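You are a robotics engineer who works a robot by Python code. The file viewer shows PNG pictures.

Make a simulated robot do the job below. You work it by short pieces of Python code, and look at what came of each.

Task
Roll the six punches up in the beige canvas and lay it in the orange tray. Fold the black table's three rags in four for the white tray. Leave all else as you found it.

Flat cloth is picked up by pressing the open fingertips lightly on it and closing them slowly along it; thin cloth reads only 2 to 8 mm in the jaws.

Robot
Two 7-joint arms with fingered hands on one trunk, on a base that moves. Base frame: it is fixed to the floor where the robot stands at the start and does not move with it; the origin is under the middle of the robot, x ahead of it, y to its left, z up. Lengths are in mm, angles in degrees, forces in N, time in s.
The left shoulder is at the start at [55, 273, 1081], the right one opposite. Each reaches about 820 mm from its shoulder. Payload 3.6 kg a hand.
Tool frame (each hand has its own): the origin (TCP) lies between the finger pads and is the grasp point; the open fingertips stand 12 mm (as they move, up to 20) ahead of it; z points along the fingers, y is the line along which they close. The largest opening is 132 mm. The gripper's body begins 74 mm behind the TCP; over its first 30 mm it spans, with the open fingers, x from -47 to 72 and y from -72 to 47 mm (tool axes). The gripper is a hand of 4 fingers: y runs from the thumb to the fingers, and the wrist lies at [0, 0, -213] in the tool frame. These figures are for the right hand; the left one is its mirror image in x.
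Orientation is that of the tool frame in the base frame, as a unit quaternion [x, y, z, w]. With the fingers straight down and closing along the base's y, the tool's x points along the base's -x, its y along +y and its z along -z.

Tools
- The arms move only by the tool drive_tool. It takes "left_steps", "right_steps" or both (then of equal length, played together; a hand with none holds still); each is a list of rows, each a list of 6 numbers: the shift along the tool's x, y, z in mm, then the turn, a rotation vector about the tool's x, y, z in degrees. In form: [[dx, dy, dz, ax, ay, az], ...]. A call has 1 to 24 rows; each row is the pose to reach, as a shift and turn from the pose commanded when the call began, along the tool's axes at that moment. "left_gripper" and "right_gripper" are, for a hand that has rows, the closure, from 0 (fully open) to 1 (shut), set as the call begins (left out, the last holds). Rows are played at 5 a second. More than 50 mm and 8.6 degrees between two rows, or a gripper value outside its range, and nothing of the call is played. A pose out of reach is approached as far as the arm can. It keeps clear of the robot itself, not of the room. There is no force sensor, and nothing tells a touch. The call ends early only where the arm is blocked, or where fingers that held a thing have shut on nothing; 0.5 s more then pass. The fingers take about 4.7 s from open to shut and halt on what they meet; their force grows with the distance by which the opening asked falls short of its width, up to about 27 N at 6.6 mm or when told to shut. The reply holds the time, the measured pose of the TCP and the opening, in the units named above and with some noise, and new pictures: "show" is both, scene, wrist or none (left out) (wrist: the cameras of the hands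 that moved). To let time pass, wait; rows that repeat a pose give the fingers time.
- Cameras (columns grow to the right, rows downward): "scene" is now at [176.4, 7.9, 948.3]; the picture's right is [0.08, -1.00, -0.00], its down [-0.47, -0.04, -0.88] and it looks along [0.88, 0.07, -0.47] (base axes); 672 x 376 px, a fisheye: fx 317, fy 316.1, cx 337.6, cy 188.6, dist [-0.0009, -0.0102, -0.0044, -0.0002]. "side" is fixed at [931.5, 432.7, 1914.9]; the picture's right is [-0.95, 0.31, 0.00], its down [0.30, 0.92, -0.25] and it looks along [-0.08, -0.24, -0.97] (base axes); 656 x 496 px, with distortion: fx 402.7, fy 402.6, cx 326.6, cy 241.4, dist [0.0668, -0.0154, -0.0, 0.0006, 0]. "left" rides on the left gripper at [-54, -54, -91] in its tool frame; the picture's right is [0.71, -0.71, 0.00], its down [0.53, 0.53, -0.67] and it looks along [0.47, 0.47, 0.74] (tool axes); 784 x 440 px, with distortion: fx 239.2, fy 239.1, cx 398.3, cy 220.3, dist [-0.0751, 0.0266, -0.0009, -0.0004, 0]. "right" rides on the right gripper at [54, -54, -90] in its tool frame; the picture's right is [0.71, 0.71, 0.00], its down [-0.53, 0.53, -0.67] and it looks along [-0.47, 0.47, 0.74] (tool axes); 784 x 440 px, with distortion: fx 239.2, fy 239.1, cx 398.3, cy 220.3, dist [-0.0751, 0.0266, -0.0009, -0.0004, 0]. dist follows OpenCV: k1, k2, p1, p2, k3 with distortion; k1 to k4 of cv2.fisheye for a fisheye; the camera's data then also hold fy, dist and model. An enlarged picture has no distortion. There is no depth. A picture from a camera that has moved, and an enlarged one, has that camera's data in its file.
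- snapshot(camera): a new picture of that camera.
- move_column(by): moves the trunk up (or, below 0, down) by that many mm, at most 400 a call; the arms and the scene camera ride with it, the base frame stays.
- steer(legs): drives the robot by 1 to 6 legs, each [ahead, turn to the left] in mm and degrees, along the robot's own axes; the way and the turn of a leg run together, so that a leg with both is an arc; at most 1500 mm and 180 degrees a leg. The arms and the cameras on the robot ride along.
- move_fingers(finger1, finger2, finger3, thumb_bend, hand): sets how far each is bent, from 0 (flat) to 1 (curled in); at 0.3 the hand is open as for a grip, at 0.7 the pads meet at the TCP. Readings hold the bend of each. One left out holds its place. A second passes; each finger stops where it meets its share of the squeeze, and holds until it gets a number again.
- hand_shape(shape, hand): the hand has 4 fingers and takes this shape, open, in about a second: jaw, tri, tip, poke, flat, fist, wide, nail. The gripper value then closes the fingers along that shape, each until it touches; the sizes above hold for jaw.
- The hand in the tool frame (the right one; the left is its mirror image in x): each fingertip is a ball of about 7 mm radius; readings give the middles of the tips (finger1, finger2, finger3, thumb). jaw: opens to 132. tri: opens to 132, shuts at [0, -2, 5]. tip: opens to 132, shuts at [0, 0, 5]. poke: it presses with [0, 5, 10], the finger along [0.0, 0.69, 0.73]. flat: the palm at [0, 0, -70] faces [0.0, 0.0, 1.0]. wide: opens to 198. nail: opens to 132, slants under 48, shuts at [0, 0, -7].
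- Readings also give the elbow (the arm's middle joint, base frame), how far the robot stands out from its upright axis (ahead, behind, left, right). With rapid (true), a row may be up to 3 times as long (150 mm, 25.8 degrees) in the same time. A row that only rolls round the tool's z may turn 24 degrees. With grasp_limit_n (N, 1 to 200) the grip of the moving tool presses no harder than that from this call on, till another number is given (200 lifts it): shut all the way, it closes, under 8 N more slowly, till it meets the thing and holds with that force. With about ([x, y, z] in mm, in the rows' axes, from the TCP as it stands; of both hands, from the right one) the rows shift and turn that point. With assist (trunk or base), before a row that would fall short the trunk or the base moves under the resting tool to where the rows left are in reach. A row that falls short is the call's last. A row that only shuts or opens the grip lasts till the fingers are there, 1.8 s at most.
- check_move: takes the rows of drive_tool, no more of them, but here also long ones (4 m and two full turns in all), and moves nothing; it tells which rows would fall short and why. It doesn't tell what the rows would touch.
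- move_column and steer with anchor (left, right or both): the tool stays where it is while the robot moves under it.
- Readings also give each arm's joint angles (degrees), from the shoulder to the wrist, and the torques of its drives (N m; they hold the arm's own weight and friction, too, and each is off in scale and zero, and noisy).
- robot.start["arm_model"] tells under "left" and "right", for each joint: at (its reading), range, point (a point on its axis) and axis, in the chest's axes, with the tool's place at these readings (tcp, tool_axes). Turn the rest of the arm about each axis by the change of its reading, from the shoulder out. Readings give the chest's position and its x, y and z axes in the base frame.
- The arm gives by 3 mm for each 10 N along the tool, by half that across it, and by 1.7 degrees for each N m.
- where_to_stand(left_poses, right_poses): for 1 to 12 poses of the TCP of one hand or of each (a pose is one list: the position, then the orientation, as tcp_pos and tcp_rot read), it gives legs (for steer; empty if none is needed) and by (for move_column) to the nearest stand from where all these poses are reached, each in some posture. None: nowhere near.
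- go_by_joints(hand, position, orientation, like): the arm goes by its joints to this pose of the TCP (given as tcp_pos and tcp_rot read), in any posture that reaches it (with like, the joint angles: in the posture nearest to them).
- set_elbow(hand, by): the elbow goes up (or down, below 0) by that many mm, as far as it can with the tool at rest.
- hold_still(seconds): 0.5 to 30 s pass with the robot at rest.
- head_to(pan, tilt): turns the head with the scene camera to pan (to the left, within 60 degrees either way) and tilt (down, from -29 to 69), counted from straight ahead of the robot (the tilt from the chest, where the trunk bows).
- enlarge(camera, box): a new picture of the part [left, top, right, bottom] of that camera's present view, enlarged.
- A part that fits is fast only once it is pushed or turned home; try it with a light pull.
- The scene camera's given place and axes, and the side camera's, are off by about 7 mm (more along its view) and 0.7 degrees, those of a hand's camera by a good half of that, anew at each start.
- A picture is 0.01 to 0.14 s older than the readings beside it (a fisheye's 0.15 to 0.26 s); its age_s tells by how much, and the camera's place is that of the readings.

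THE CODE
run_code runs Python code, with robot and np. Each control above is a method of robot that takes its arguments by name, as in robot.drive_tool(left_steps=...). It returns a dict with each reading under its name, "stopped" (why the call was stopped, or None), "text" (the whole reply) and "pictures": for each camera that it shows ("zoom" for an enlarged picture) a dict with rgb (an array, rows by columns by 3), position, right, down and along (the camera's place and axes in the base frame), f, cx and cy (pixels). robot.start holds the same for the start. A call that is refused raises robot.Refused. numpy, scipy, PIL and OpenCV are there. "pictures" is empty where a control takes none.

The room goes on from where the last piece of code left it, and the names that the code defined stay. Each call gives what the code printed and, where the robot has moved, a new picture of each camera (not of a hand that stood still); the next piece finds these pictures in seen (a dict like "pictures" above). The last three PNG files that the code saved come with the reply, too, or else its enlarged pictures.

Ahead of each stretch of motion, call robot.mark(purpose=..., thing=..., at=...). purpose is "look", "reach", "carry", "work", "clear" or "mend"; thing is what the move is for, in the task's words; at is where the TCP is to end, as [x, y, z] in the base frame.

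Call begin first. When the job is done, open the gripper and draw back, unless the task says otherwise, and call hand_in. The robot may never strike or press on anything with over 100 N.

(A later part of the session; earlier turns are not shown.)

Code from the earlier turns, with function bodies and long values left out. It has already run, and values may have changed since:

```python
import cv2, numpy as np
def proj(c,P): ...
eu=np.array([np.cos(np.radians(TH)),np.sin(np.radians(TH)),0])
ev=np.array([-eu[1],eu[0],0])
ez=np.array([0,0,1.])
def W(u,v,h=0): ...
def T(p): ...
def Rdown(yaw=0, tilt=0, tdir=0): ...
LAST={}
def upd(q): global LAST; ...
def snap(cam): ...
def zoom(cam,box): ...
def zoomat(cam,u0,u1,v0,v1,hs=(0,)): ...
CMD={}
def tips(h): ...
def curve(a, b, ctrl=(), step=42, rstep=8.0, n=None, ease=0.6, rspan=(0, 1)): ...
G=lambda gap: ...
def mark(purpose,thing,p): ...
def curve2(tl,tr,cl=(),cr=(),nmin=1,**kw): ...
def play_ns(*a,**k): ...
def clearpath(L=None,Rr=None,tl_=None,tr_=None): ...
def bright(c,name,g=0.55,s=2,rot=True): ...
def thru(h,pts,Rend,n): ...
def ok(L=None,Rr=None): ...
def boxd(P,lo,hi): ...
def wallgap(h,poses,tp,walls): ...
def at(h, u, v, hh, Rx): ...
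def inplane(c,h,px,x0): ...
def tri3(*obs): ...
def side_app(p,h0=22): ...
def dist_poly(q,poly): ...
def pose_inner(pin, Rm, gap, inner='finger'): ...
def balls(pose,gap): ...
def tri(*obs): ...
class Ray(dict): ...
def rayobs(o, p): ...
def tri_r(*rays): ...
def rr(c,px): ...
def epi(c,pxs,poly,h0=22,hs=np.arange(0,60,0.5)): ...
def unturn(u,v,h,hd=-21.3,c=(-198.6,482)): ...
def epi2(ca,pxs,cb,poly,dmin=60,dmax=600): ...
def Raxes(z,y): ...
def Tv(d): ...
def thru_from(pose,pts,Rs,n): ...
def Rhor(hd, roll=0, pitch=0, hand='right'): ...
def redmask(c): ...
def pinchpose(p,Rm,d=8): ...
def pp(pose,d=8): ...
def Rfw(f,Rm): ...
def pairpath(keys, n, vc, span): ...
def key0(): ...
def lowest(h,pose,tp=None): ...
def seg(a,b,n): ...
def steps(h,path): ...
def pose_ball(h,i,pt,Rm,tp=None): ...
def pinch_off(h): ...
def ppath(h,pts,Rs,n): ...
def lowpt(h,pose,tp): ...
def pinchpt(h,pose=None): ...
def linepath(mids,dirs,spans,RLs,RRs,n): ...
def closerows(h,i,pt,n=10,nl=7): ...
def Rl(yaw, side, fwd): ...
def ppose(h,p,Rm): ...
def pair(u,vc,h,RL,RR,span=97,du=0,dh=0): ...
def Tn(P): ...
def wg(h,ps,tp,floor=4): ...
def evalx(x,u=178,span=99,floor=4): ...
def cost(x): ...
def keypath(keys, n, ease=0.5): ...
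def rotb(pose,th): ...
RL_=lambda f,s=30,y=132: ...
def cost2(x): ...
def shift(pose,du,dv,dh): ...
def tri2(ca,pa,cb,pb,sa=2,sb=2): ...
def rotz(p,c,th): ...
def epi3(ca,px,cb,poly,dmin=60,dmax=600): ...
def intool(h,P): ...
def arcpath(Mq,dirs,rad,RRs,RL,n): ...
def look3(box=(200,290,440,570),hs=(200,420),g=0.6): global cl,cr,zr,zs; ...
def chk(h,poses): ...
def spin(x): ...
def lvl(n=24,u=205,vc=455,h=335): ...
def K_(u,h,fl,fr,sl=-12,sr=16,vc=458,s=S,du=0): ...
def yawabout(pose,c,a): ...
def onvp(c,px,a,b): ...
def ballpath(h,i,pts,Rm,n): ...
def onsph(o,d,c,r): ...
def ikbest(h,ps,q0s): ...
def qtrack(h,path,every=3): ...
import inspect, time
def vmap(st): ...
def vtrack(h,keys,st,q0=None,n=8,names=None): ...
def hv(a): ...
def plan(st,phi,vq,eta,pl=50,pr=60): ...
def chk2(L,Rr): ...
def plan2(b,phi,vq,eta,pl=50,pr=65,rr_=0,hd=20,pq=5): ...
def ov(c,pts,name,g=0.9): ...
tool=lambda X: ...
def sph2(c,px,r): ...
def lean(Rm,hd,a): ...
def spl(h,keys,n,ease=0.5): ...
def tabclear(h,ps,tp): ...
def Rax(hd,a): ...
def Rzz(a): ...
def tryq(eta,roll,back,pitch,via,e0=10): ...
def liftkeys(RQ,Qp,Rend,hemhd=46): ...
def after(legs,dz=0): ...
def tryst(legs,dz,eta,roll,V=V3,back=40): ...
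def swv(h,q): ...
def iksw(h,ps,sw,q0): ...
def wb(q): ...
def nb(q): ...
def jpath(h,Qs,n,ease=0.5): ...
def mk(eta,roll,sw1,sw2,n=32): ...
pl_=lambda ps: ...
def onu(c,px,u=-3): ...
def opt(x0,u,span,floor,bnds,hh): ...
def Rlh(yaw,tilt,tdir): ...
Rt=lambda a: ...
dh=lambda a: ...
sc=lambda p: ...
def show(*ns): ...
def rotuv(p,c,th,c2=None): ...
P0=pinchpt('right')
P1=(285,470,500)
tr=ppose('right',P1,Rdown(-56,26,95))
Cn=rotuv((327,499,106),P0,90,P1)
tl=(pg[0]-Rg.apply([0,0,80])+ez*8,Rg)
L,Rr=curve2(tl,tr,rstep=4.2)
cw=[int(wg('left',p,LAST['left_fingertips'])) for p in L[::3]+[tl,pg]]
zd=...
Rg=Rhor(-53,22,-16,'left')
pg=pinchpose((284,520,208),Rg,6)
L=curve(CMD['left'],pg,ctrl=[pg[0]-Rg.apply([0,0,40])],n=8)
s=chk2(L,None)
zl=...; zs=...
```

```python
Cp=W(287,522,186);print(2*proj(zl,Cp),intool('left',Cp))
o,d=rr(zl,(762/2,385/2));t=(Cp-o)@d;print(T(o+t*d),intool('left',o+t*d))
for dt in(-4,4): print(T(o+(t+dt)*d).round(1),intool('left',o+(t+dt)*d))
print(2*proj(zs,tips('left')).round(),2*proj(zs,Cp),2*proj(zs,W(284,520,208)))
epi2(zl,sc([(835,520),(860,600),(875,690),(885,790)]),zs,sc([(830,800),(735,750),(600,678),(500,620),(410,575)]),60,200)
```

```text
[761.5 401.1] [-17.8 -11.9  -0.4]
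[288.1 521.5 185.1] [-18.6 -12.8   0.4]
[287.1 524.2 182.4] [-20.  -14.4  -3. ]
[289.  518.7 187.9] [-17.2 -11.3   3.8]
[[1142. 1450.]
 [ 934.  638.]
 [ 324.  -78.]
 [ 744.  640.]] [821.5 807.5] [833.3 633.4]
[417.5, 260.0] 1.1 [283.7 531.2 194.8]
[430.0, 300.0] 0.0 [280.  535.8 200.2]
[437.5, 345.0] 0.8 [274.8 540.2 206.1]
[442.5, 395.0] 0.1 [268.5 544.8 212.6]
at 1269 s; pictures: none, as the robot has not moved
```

```python
p0,Rm=CMD['left'];p1=(p0+Rm.apply([1,-6,-1]),Rm)
L=seg(CMD['left'],p1,5)+[p1]*4
mark('reach','teal rag: first corner',p1[0]);play_ns(L,None,gl=1);time.sleep(0.5)
print(pinchpt('left'),pinchpt('right'),np.linalg.norm(pinchpt('left')-pinchpt('right')),LAST['left_fingertips'])
zs=zoomat('scene',250,310,470,580,hs=(160,270));bright(zs,'a.png',0.6,2,False)
zl=zoom('left',(290,100,500,280));bright(zl,'b.png',0.7,2,False)
```

```text
left tcp [285.3 528.5 204.3] err [ 0.3 -0.2 -0.5] rot err 0.7 gap 0.0 tip h [126.5 207.8 283.8 205.4] q [ 32.  -3. -36.  68. -51.  38.   7.]
[288.3 522.2 207.1] [284.6 470.  499.8] 297.40110470140246 [[-87.2, 0.0, -1.4], [-0.4, 4.1, 8.5], [91.0, 0.0, -4.8], [-0.1, -1.7, 6.5]]
at 1274 s; pictures: scene, left, side, a.png, b.png
```

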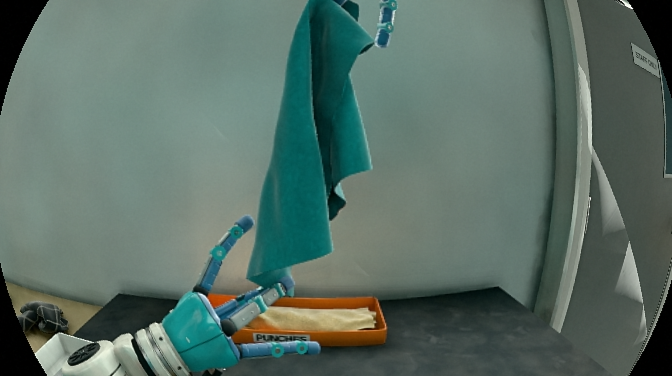

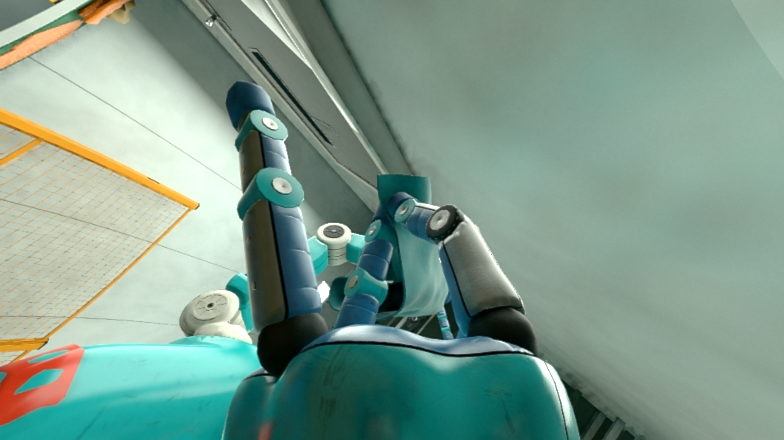

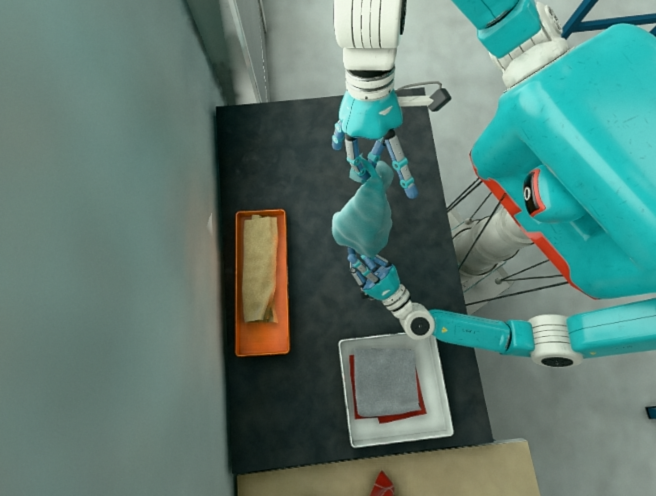

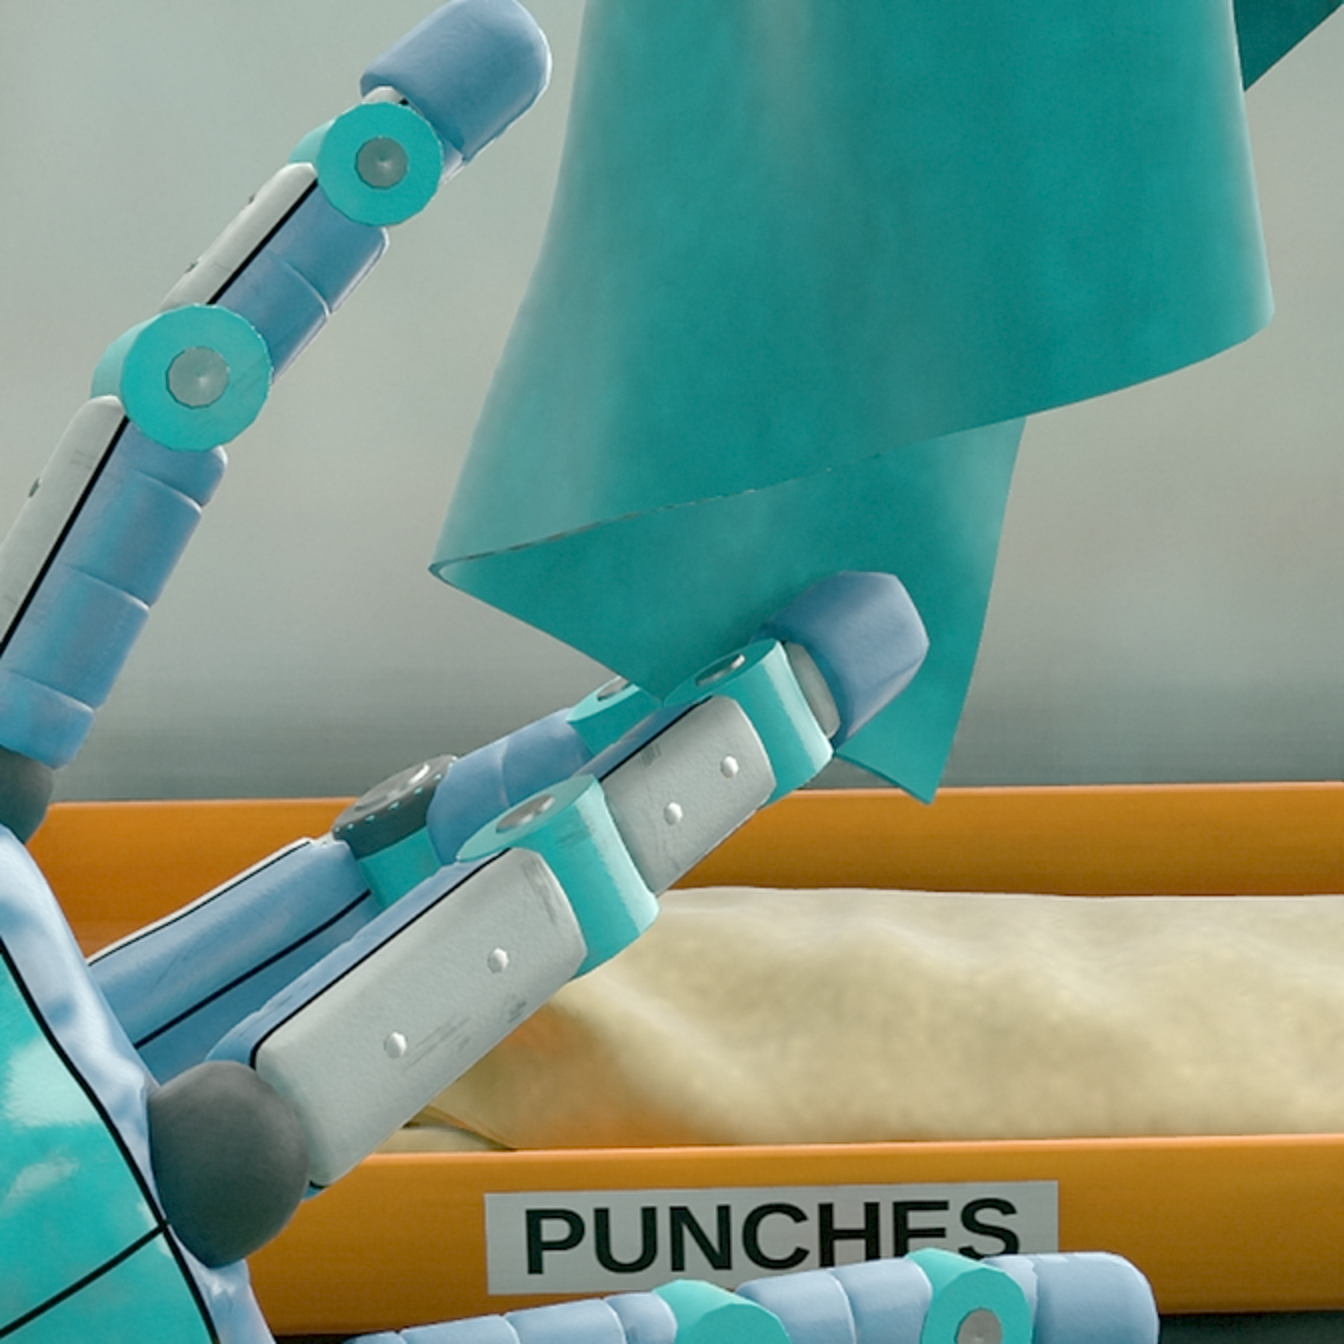

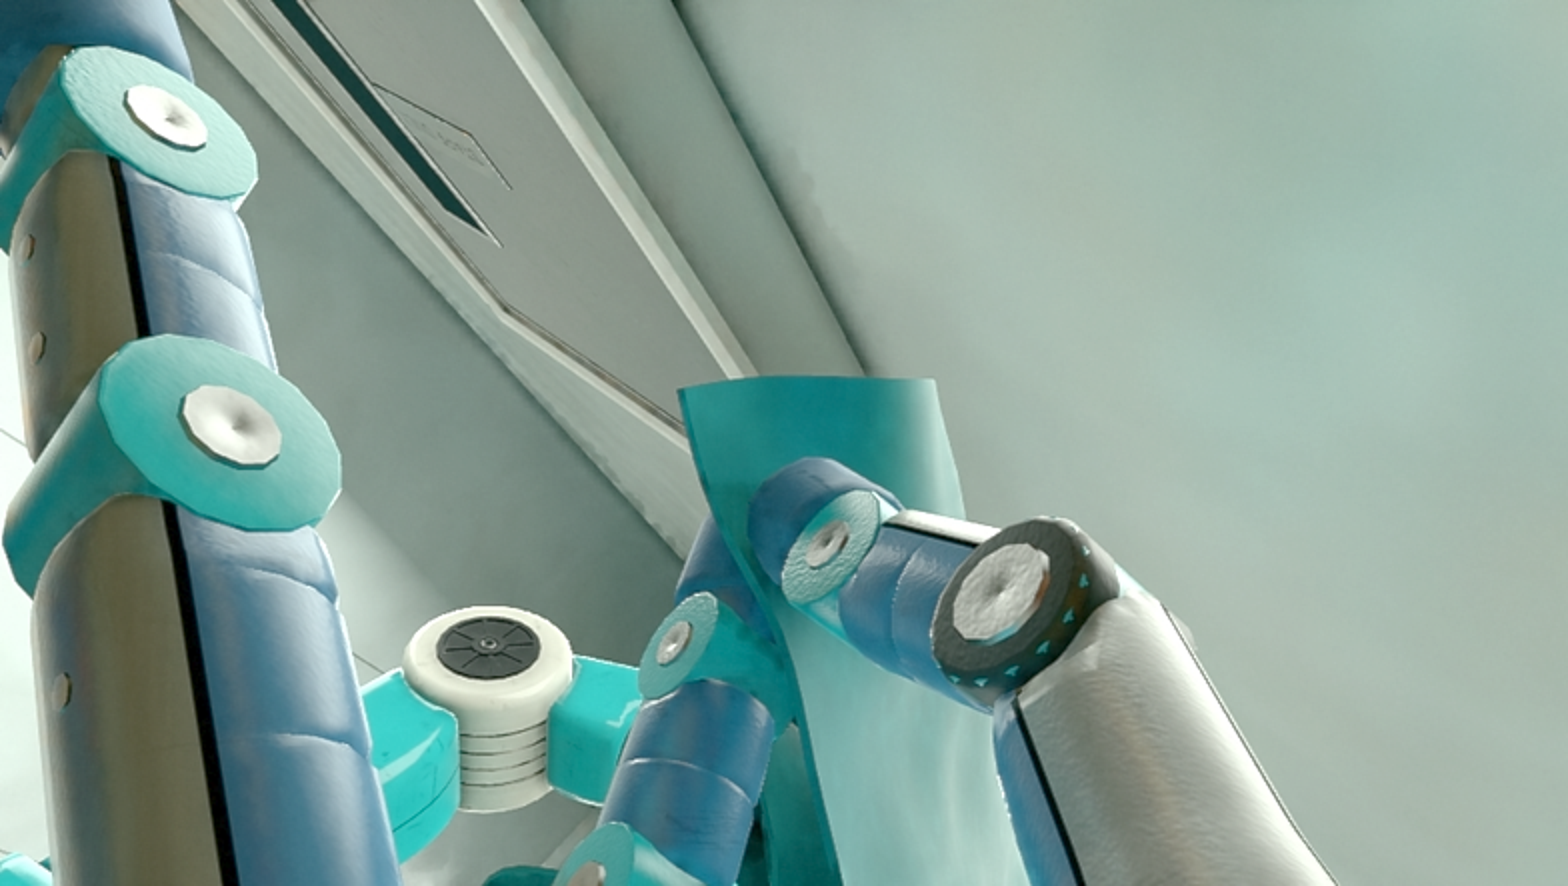

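```python
cp=np.array(LAST['chest position']);ca=LAST['chest axes']
mids=[(282,495,352),(275,475,362),(280,478,352)]
dirs=[(-0.2,0.7,-0.68),(-0.25,0.95,0.0),(-0.05,0.6,0.8)];spans=[285,275,265]
RLs=[Rhor(-58,14,18,'left'),Rdown(122,40,-50),Rdown(122,18,-30)]
RRs=[Rdown(-62,28,92),Rdown(-72,34,88),Rdown(-85,55,85)]
L,Rr=linepath(mids,dirs,spans,RLs,RRs,24)
print(steps('left',L),steps('right',Rr),clearpath(L,Rr));print(chk2(L,Rr));qtrack('left',L,4);qtrack('right',Rr,4)
```

```text
(np.float64(18.0), np.float64(7.1)) (np.float64(19.6), np.float64(3.7)) [218, 217, 216, 210, 198, 187, 180, 173, 167, 162, 156, 151, 146, 142, 139, 136, 137, 140, 144, 150, 157, 164, 167, 166]
every row is in reach
left 3 [261. 581. 232.] [ 49.  23. -55.  89. -62.  25.  43.] 0.2 elbow [-107.  902.  236.] wrist [145. 759. 249.]
left 7 [243. 613. 281.] [ 74.  39. -71.  99. -71.  26.  71.] 0.1 elbow [-84. 961. 381.] wrist [139. 777. 368.]
left 11 [236. 616. 323.] [ 89.  42. -75. 101. -75.  35.  81.] 0.0 elbow [-71. 952. 463.] wrist [140. 755. 453.]
left 15 [238. 612. 370.] [102.  38. -76.  96. -73.  50.  82.] 0.0 elbow [-56. 918. 527.] wrist [151. 716. 534.]
left 19 [254. 594. 430.] [115.  28. -76.  77. -66.  69.  78.] 0.1 elbow [-34. 846. 578.] wrist [183. 659. 620.]
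left 23 [272. 559. 465.] [124.  13. -77.  52. -63.  84.  72.] 0.2 elbow [-16. 751. 596.] wrist [215. 592. 668.]
right 3 [298. 412. 477.] [-54. 131.  84.  96. 135. -79.  36.] 0.0 elbow [170.  72. 583.] wrist [303. 315. 667.]
right 7 [309. 372. 434.] [-58. 123.  81. 103. 133. -74.  35.] 0.3 elbow [156.  32. 559.] wrist [311. 268. 620.]
right 11 [309. 349. 405.] [-61. 116.  79. 108. 131. -69.  35.] 0.2 elbow [141.   5. 543.] wrist [308. 237. 586.]
right 15 [304. 337. 365.] [-64. 111.  75. 114. 130. -61.  36.] 0.2 elbow [126. -15. 529.] wrist [299. 217. 541.]
right 19 [293. 354. 297.] [-64. 109.  58. 122. 135. -36.  28.] 0.2 elbow [118. -26. 515.] wrist [284. 200. 444.]
right 23 [280. 393. 249.] [-64. 117.  45. 126. 162. -14.  -1.] 24.4 elbow [147.   2. 525.] wrist [266. 225. 384.]
at 1278 s; pictures: scene, side
```

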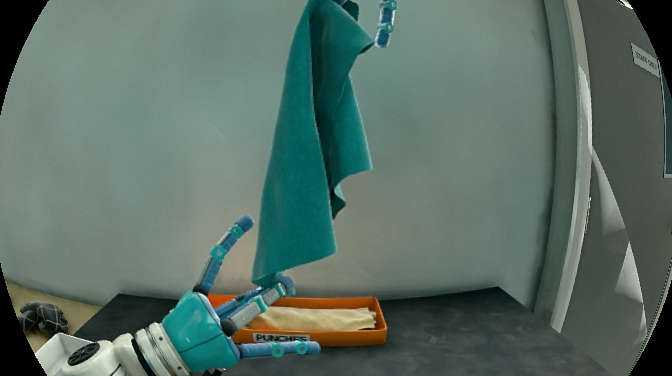

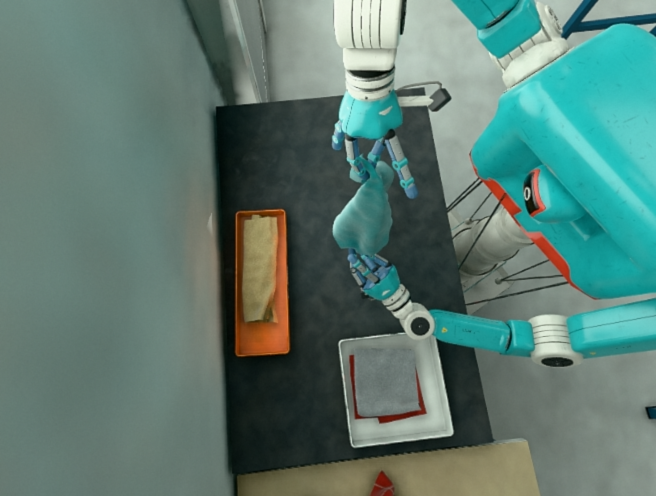

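```python
mids=[(278,495,352),(268,478,360),(268,480,348)]
RRs=[Rdown(-62,28,92),Rdown(-72,32,88),Rdown(-85,45,85)]
L,Rr=linepath(mids,dirs,spans,RLs,RRs,24);s=chk2(L,Rr);print(s)
if s.startswith('every'):
    mark('carry','teal rag: hang it by one corner',L[-1][0]);play_ns(L,Rr);time.sleep(1.0);print(LAST['left_fingertips'],pinchpt('left'),pinchpt('right'))
    zs=zoomat('scene',230,330,370,600,hs=(100,470));bright(zs,'a.png',0.6,2,False)
    zl=zoom('left',(250,60,560,300));bright(zl,'b.png',0.7,2,False)
```

```text
every row is in reach
left tcp [261.7 560.3 461.8] err [ 1.2 -0.7  0.6] rot err 0.5 gap 0.0 tip h [438.1 451.7 478.2 457.9] q [123.  15. -75.  57. -65.  84.  74.]
right tcp [267.2 394.3 247.4] err [-0.9 -1.3  1. ] rot err 0.5 gap 0.0 tip h [303.3 241.1 192.8 245. ] q [-50. 120.  35. 130. 128. -18.  43.]
[[-82.7, -0.2, 1.3], [0.2, 6.2, 9.8], [75.0, -0.4, 4.3], [0.3, -0.6, 4.3]] [260.2 558.2 454.2] [274.6 400.6 242.1]
at 1289 s; pictures: scene, right, left, side, a.png, b.png
```

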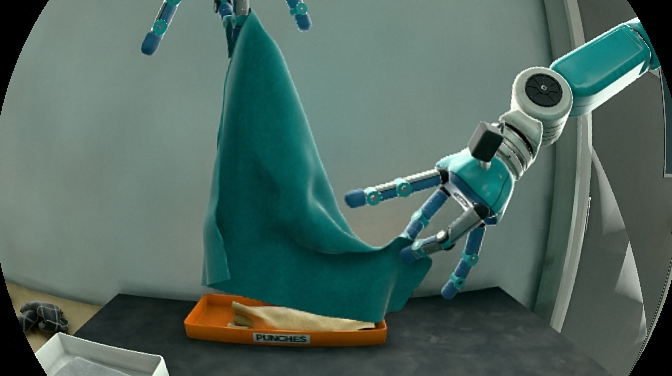

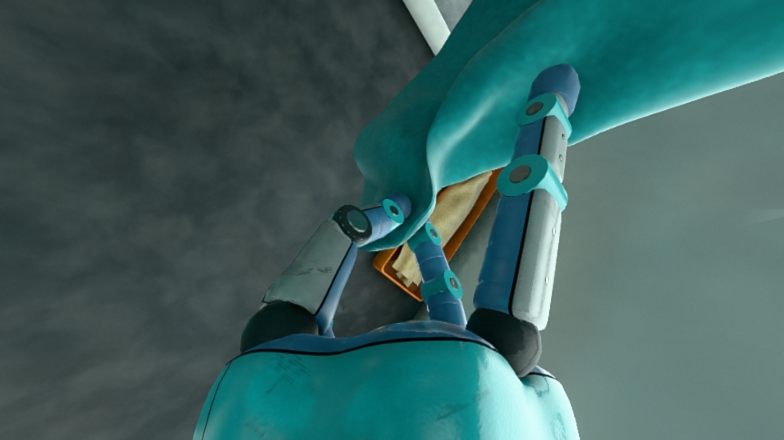

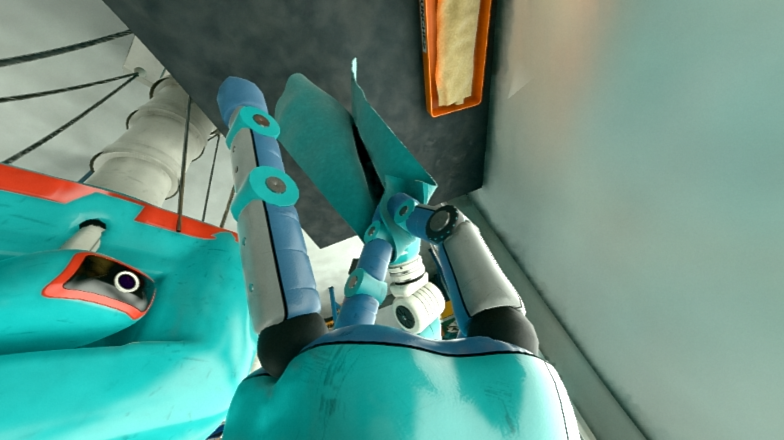

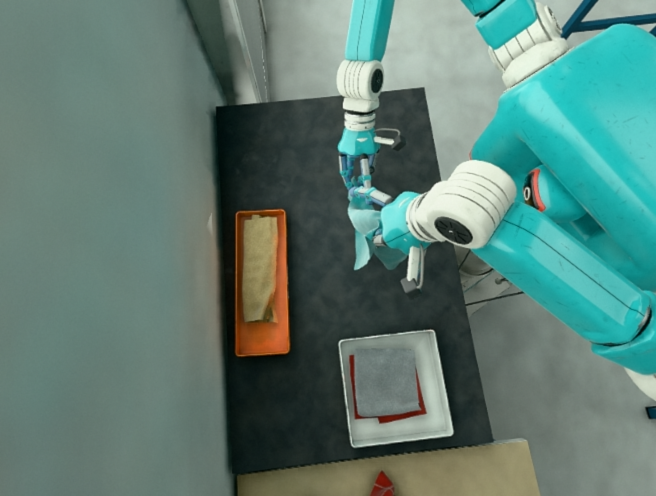

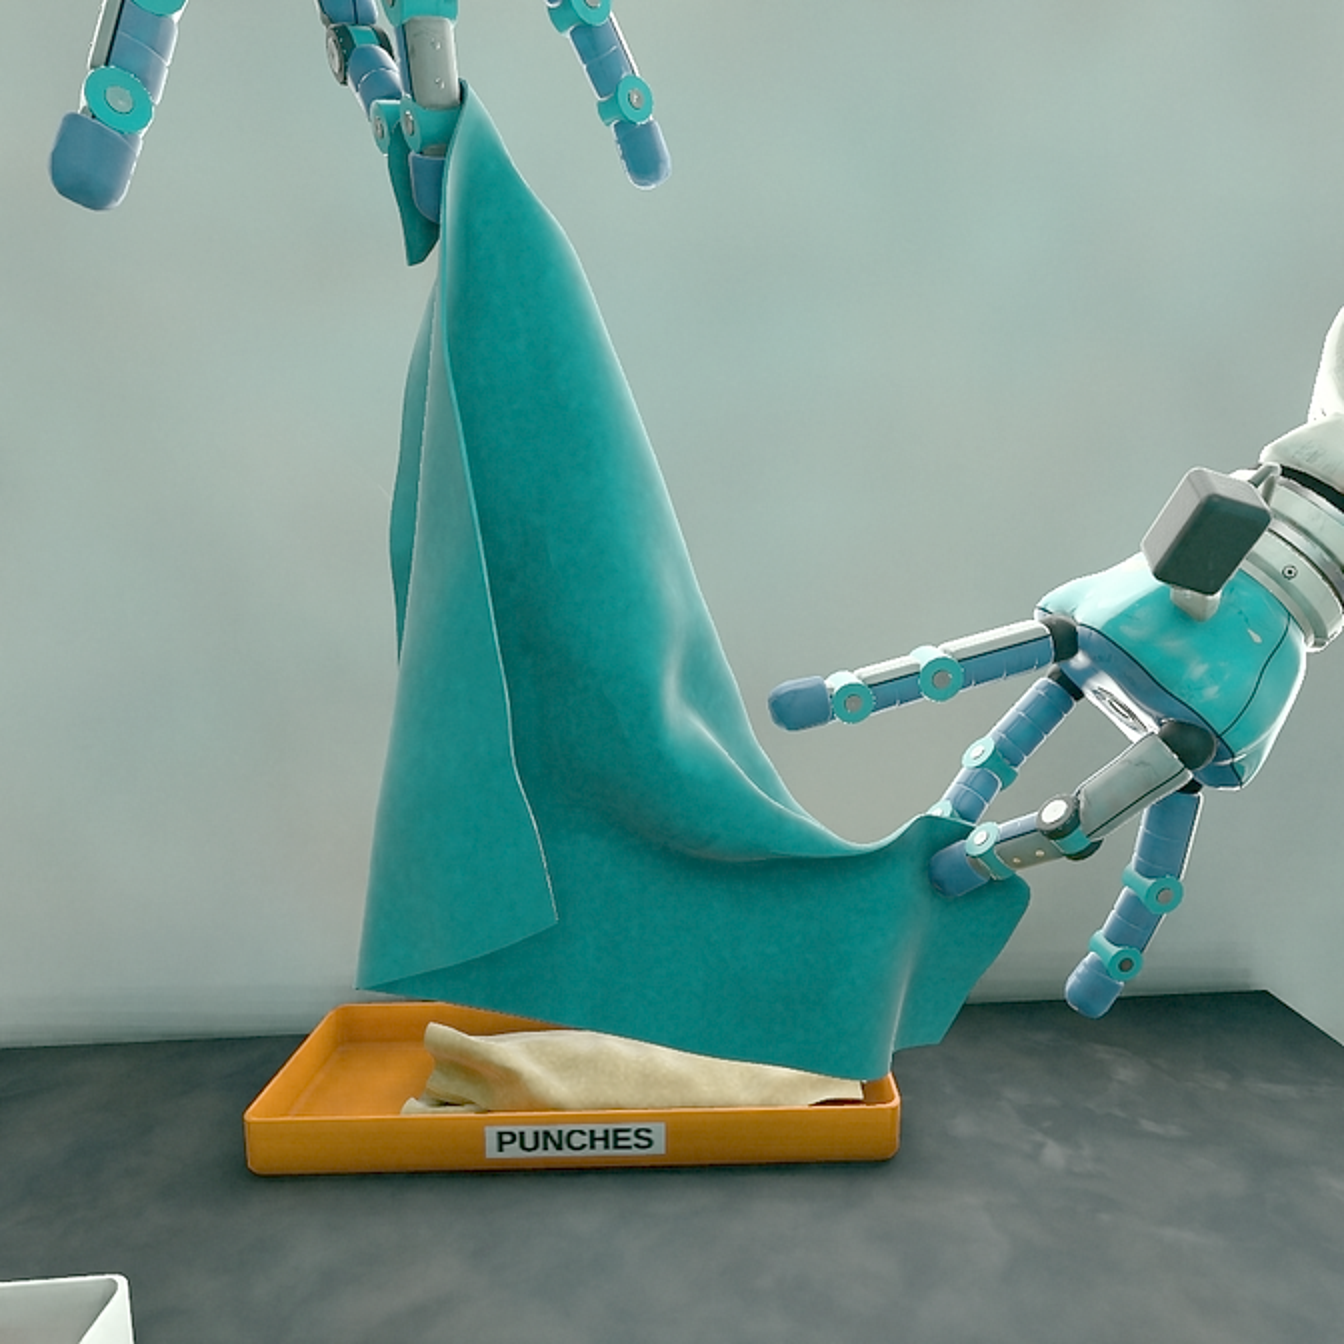

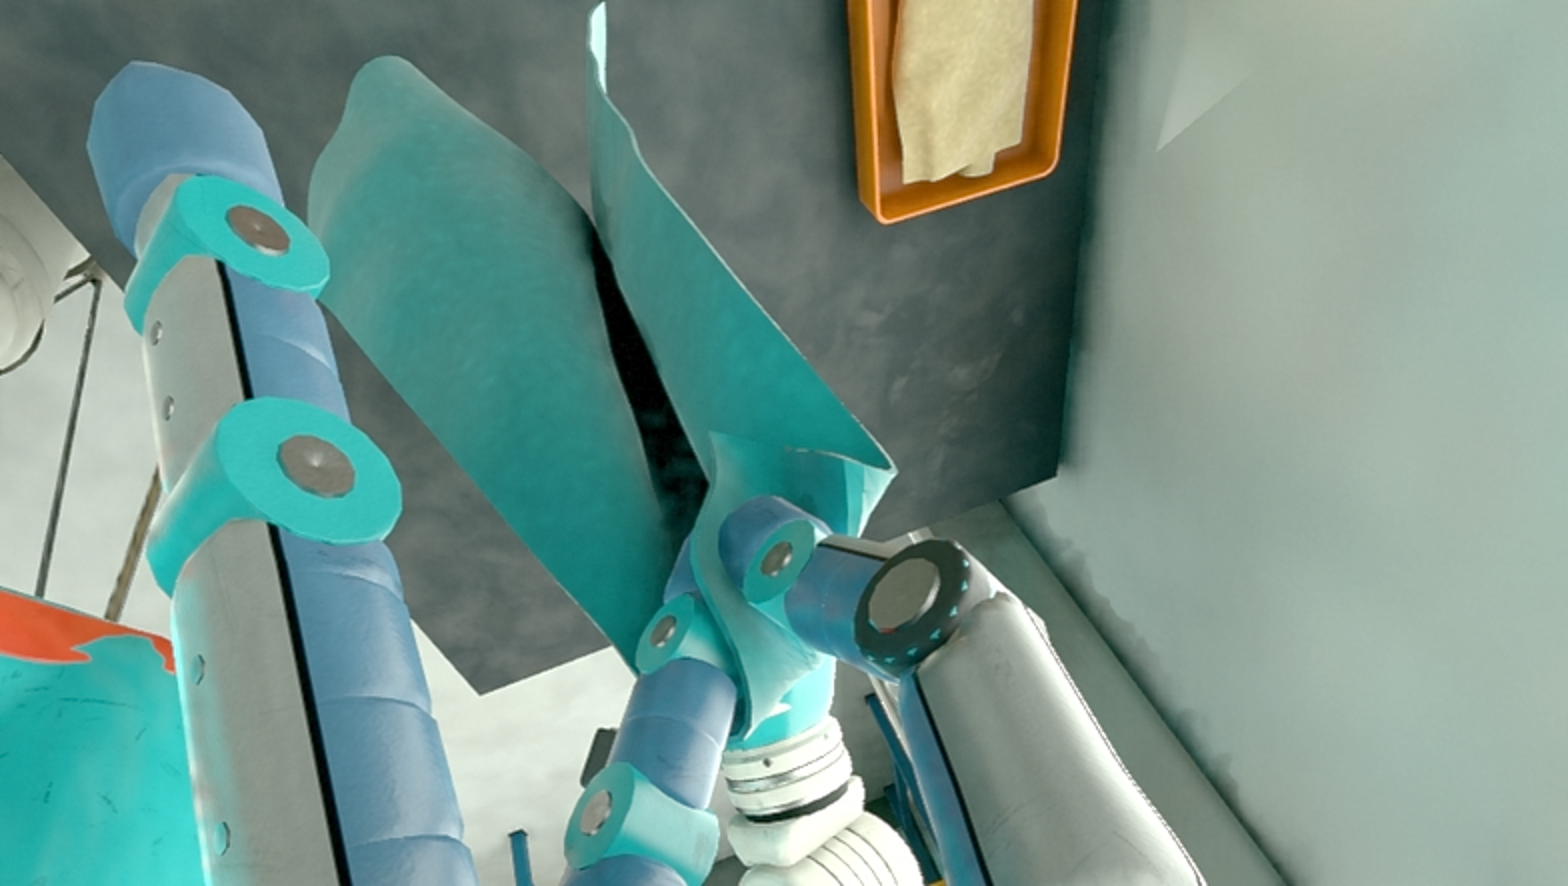

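```python
p0,Rm=CMD['right'];z_=Rm.apply([0,0,1])
t1=(p0-z_*30-ev*10-eu*25,Rdown(-92,50,80))
Rr=[CMD['right']]*3+curve(CMD['right'],t1,ctrl=[p0-z_*25],n=6);s=chk2(None,Rr);print(s)
mark('clear','teal rag',t1[0]);play_ns(None,Rr,gr=G(34));time.sleep(2.9)
upd(robot.hold_still(seconds=1.5))
zs=zoomat('scene',200,300,470,630,hs=(50,470));bright(zs,'a.png',0.6,2,False)
cr=snap('right');bright(cr,'b.png',0.7,2,False)
zl=zoom('left',(250,30,560,270));bright(zl,'c.png',0.7,2,False)
```

```text
every row is in reach
right tcp [241.2 362.9 268.6] err [-0.  -1.5  0.9] rot err 0.4 gap 33.6 tip h [347.5 267.1 201.5 263. ] q [-44. 100.  35. 140. 106. -27.  64.]
at 1297 s; pictures: scene, right, side, a.png, b.png, c.png
```

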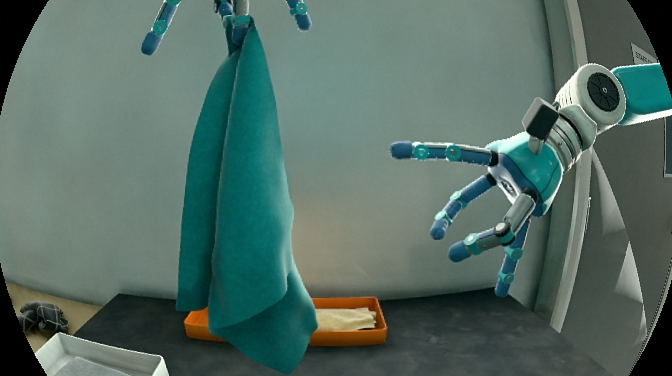

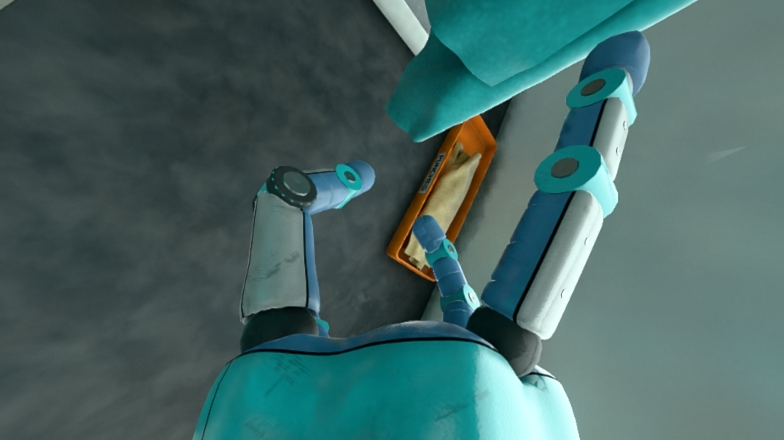

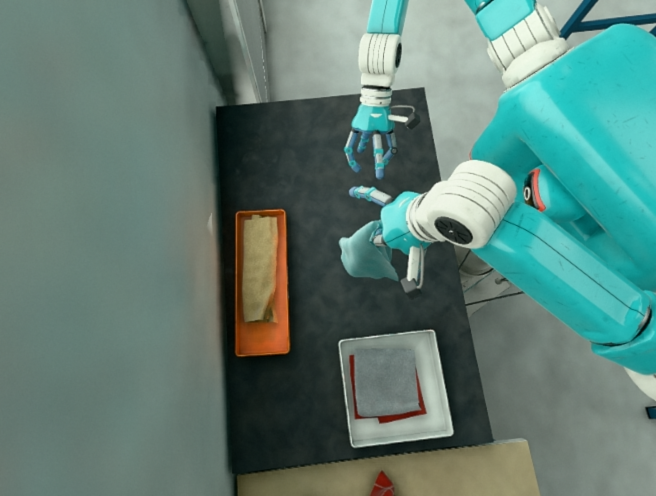

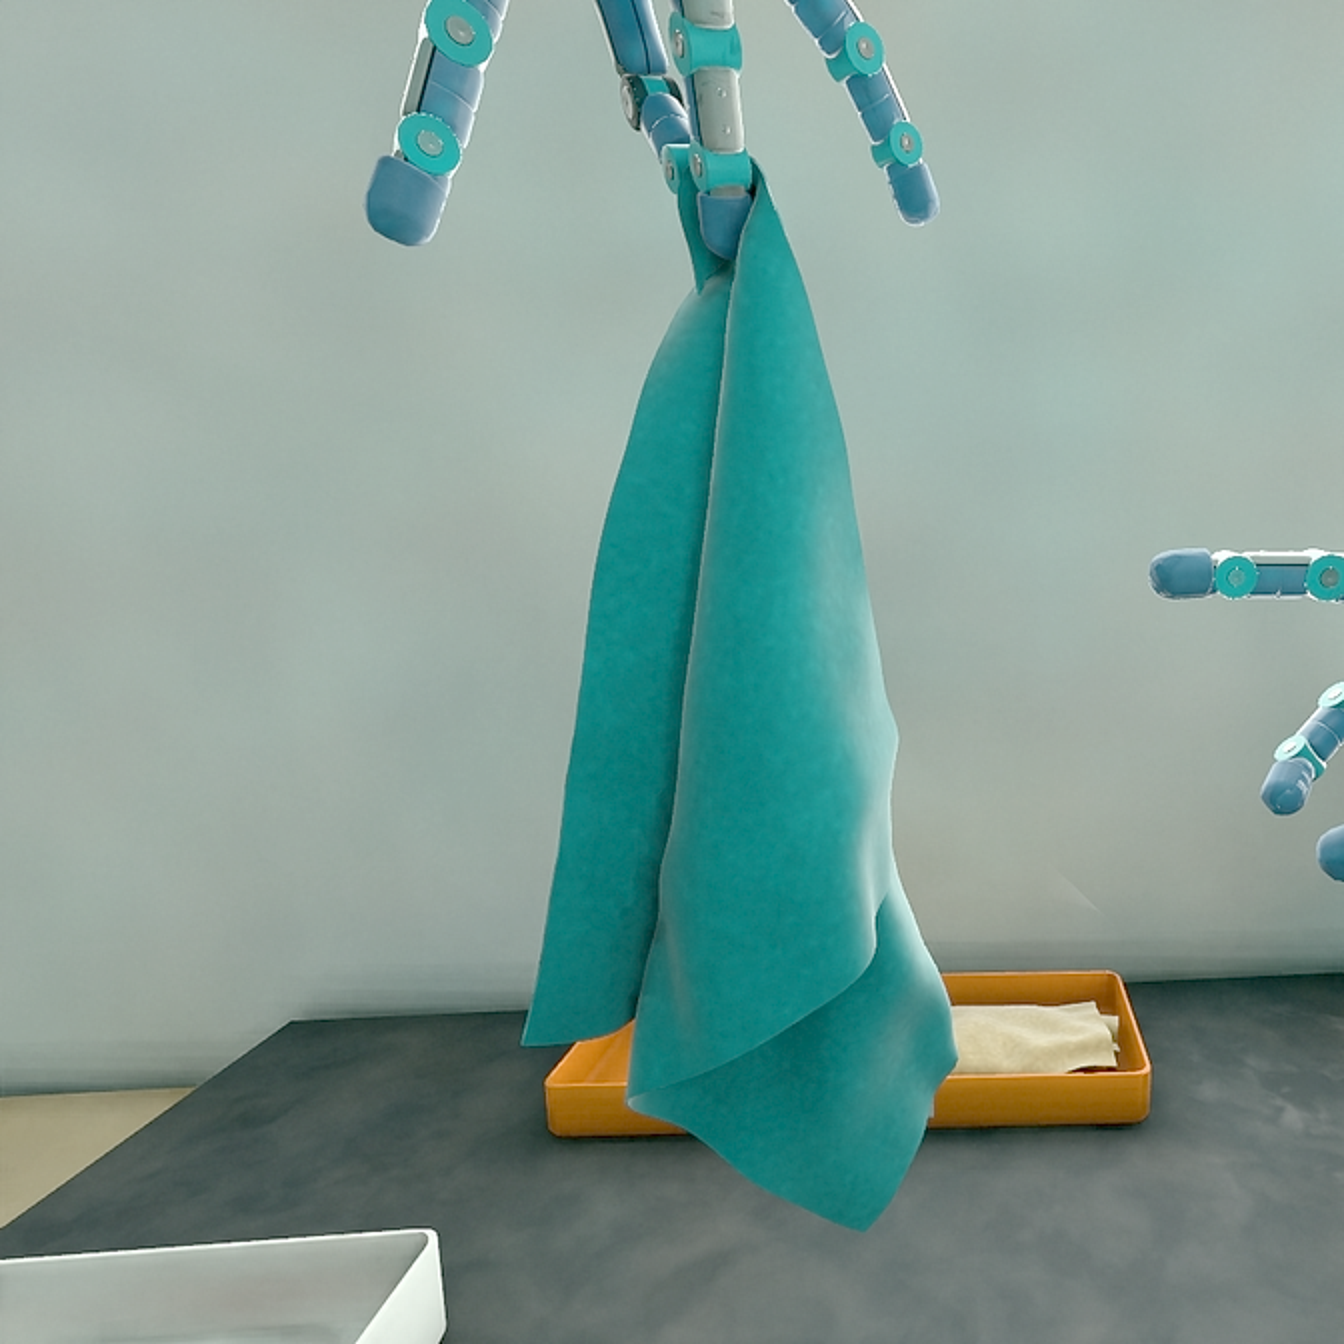

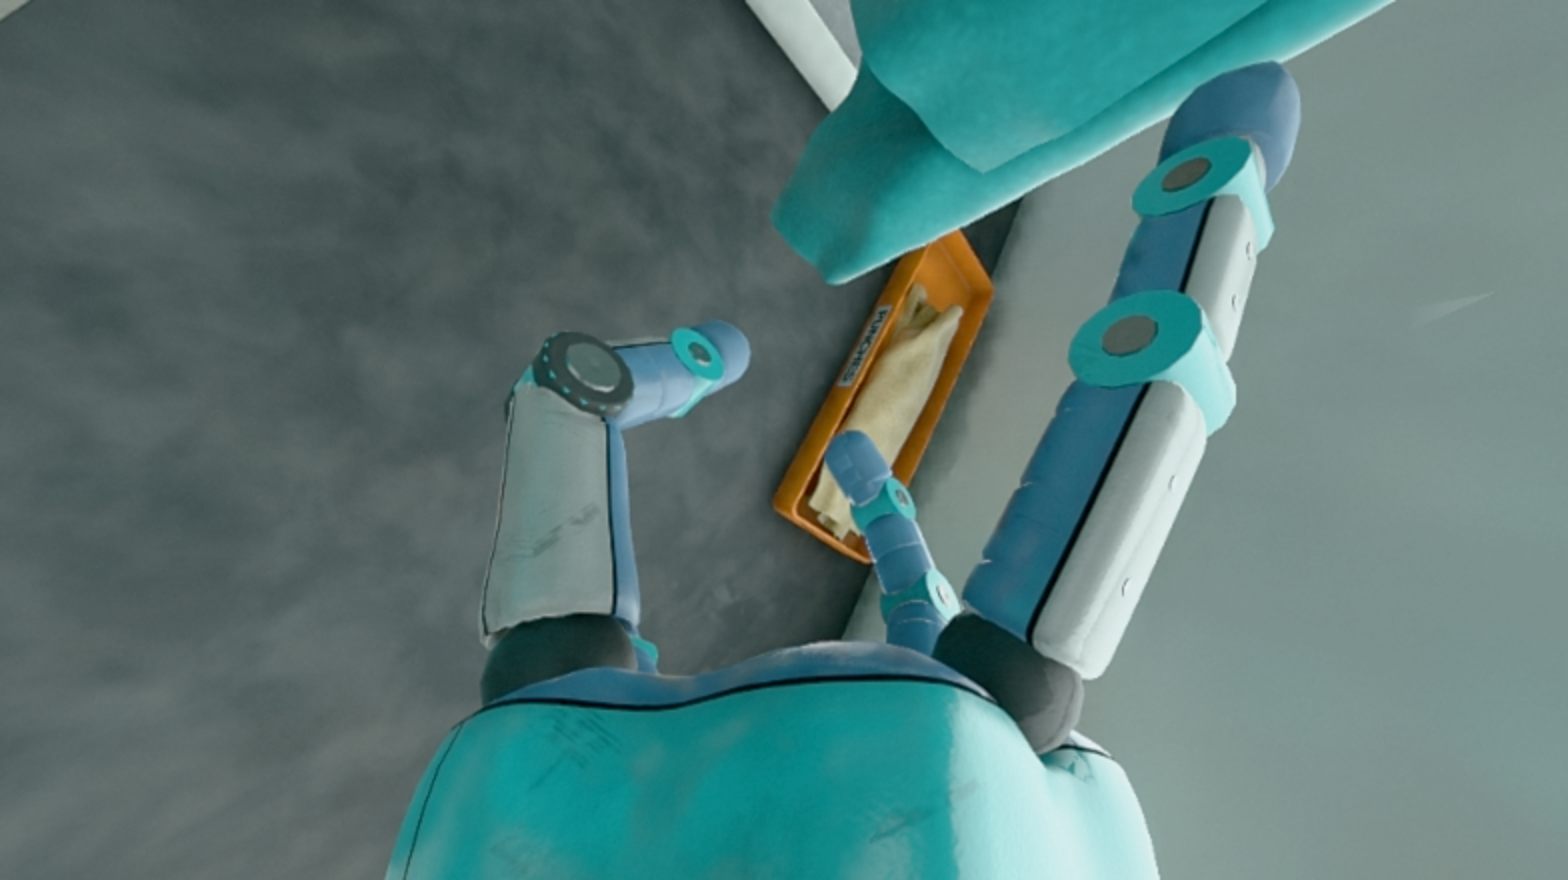

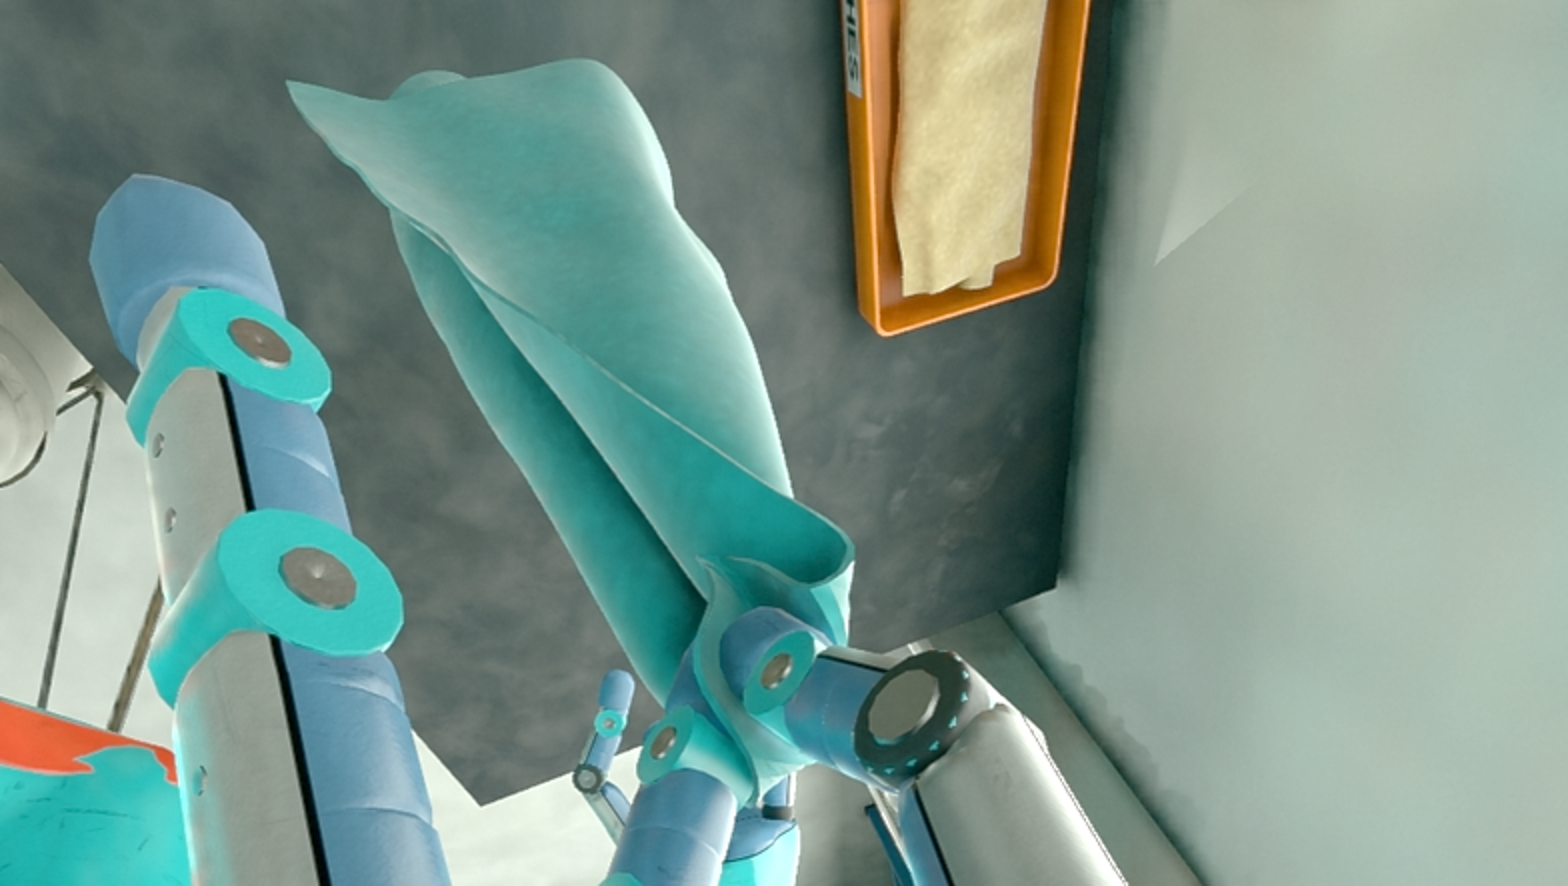

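```python
zl0=zl;zs0=zs
zr=zoom('right',(380,0,620,150));bright(zr,'a.png',0.8,2,False)
zs=zoomat('scene',220,300,490,620,hs=(120,280));bright(zs,'b.png',0.6,2,False)
zd=zoomat('side',180,360,480,640,hs=(130,300));bright(zd,'c.png',0.8,2,False)
print('B',tri2(zs0,(523,1045),zl0,(287,82)))
print('D?',tri2(zs0,(885,900),cr,(985,172)))
print('A',tri2(zs0,(865,1231),cr,(772,215)))
o,d=rr(cr,(985/2,172/2))
for t in range(200,330,15):
    P=o+t*d;print(T(P).round(),(2*proj(zs0,P)).round())
```

```text
B (array([200.4, 604.7, 217.6]), [1.3, 1.3])
D? (array([295.3, 518.5, 228. ]), [13.2, 13.2])
A (array([275.6, 525.3,  90.9]), [3.7, 3.7])
[270. 479. 269.] [977. 781.]
[277. 490. 262.] [947. 795.]
[285. 501. 254.] [918. 809.]
[292. 512. 247.] [890. 822.]
[299. 522. 240.] [864. 835.]
[307. 533. 233.] [838. 847.]
[314. 544. 225.] [814. 859.]
[322. 555. 218.] [791. 870.]
[329. 566. 211.] [768. 880.]
at 1297 s; pictures: a.png, b.png, c.png
```

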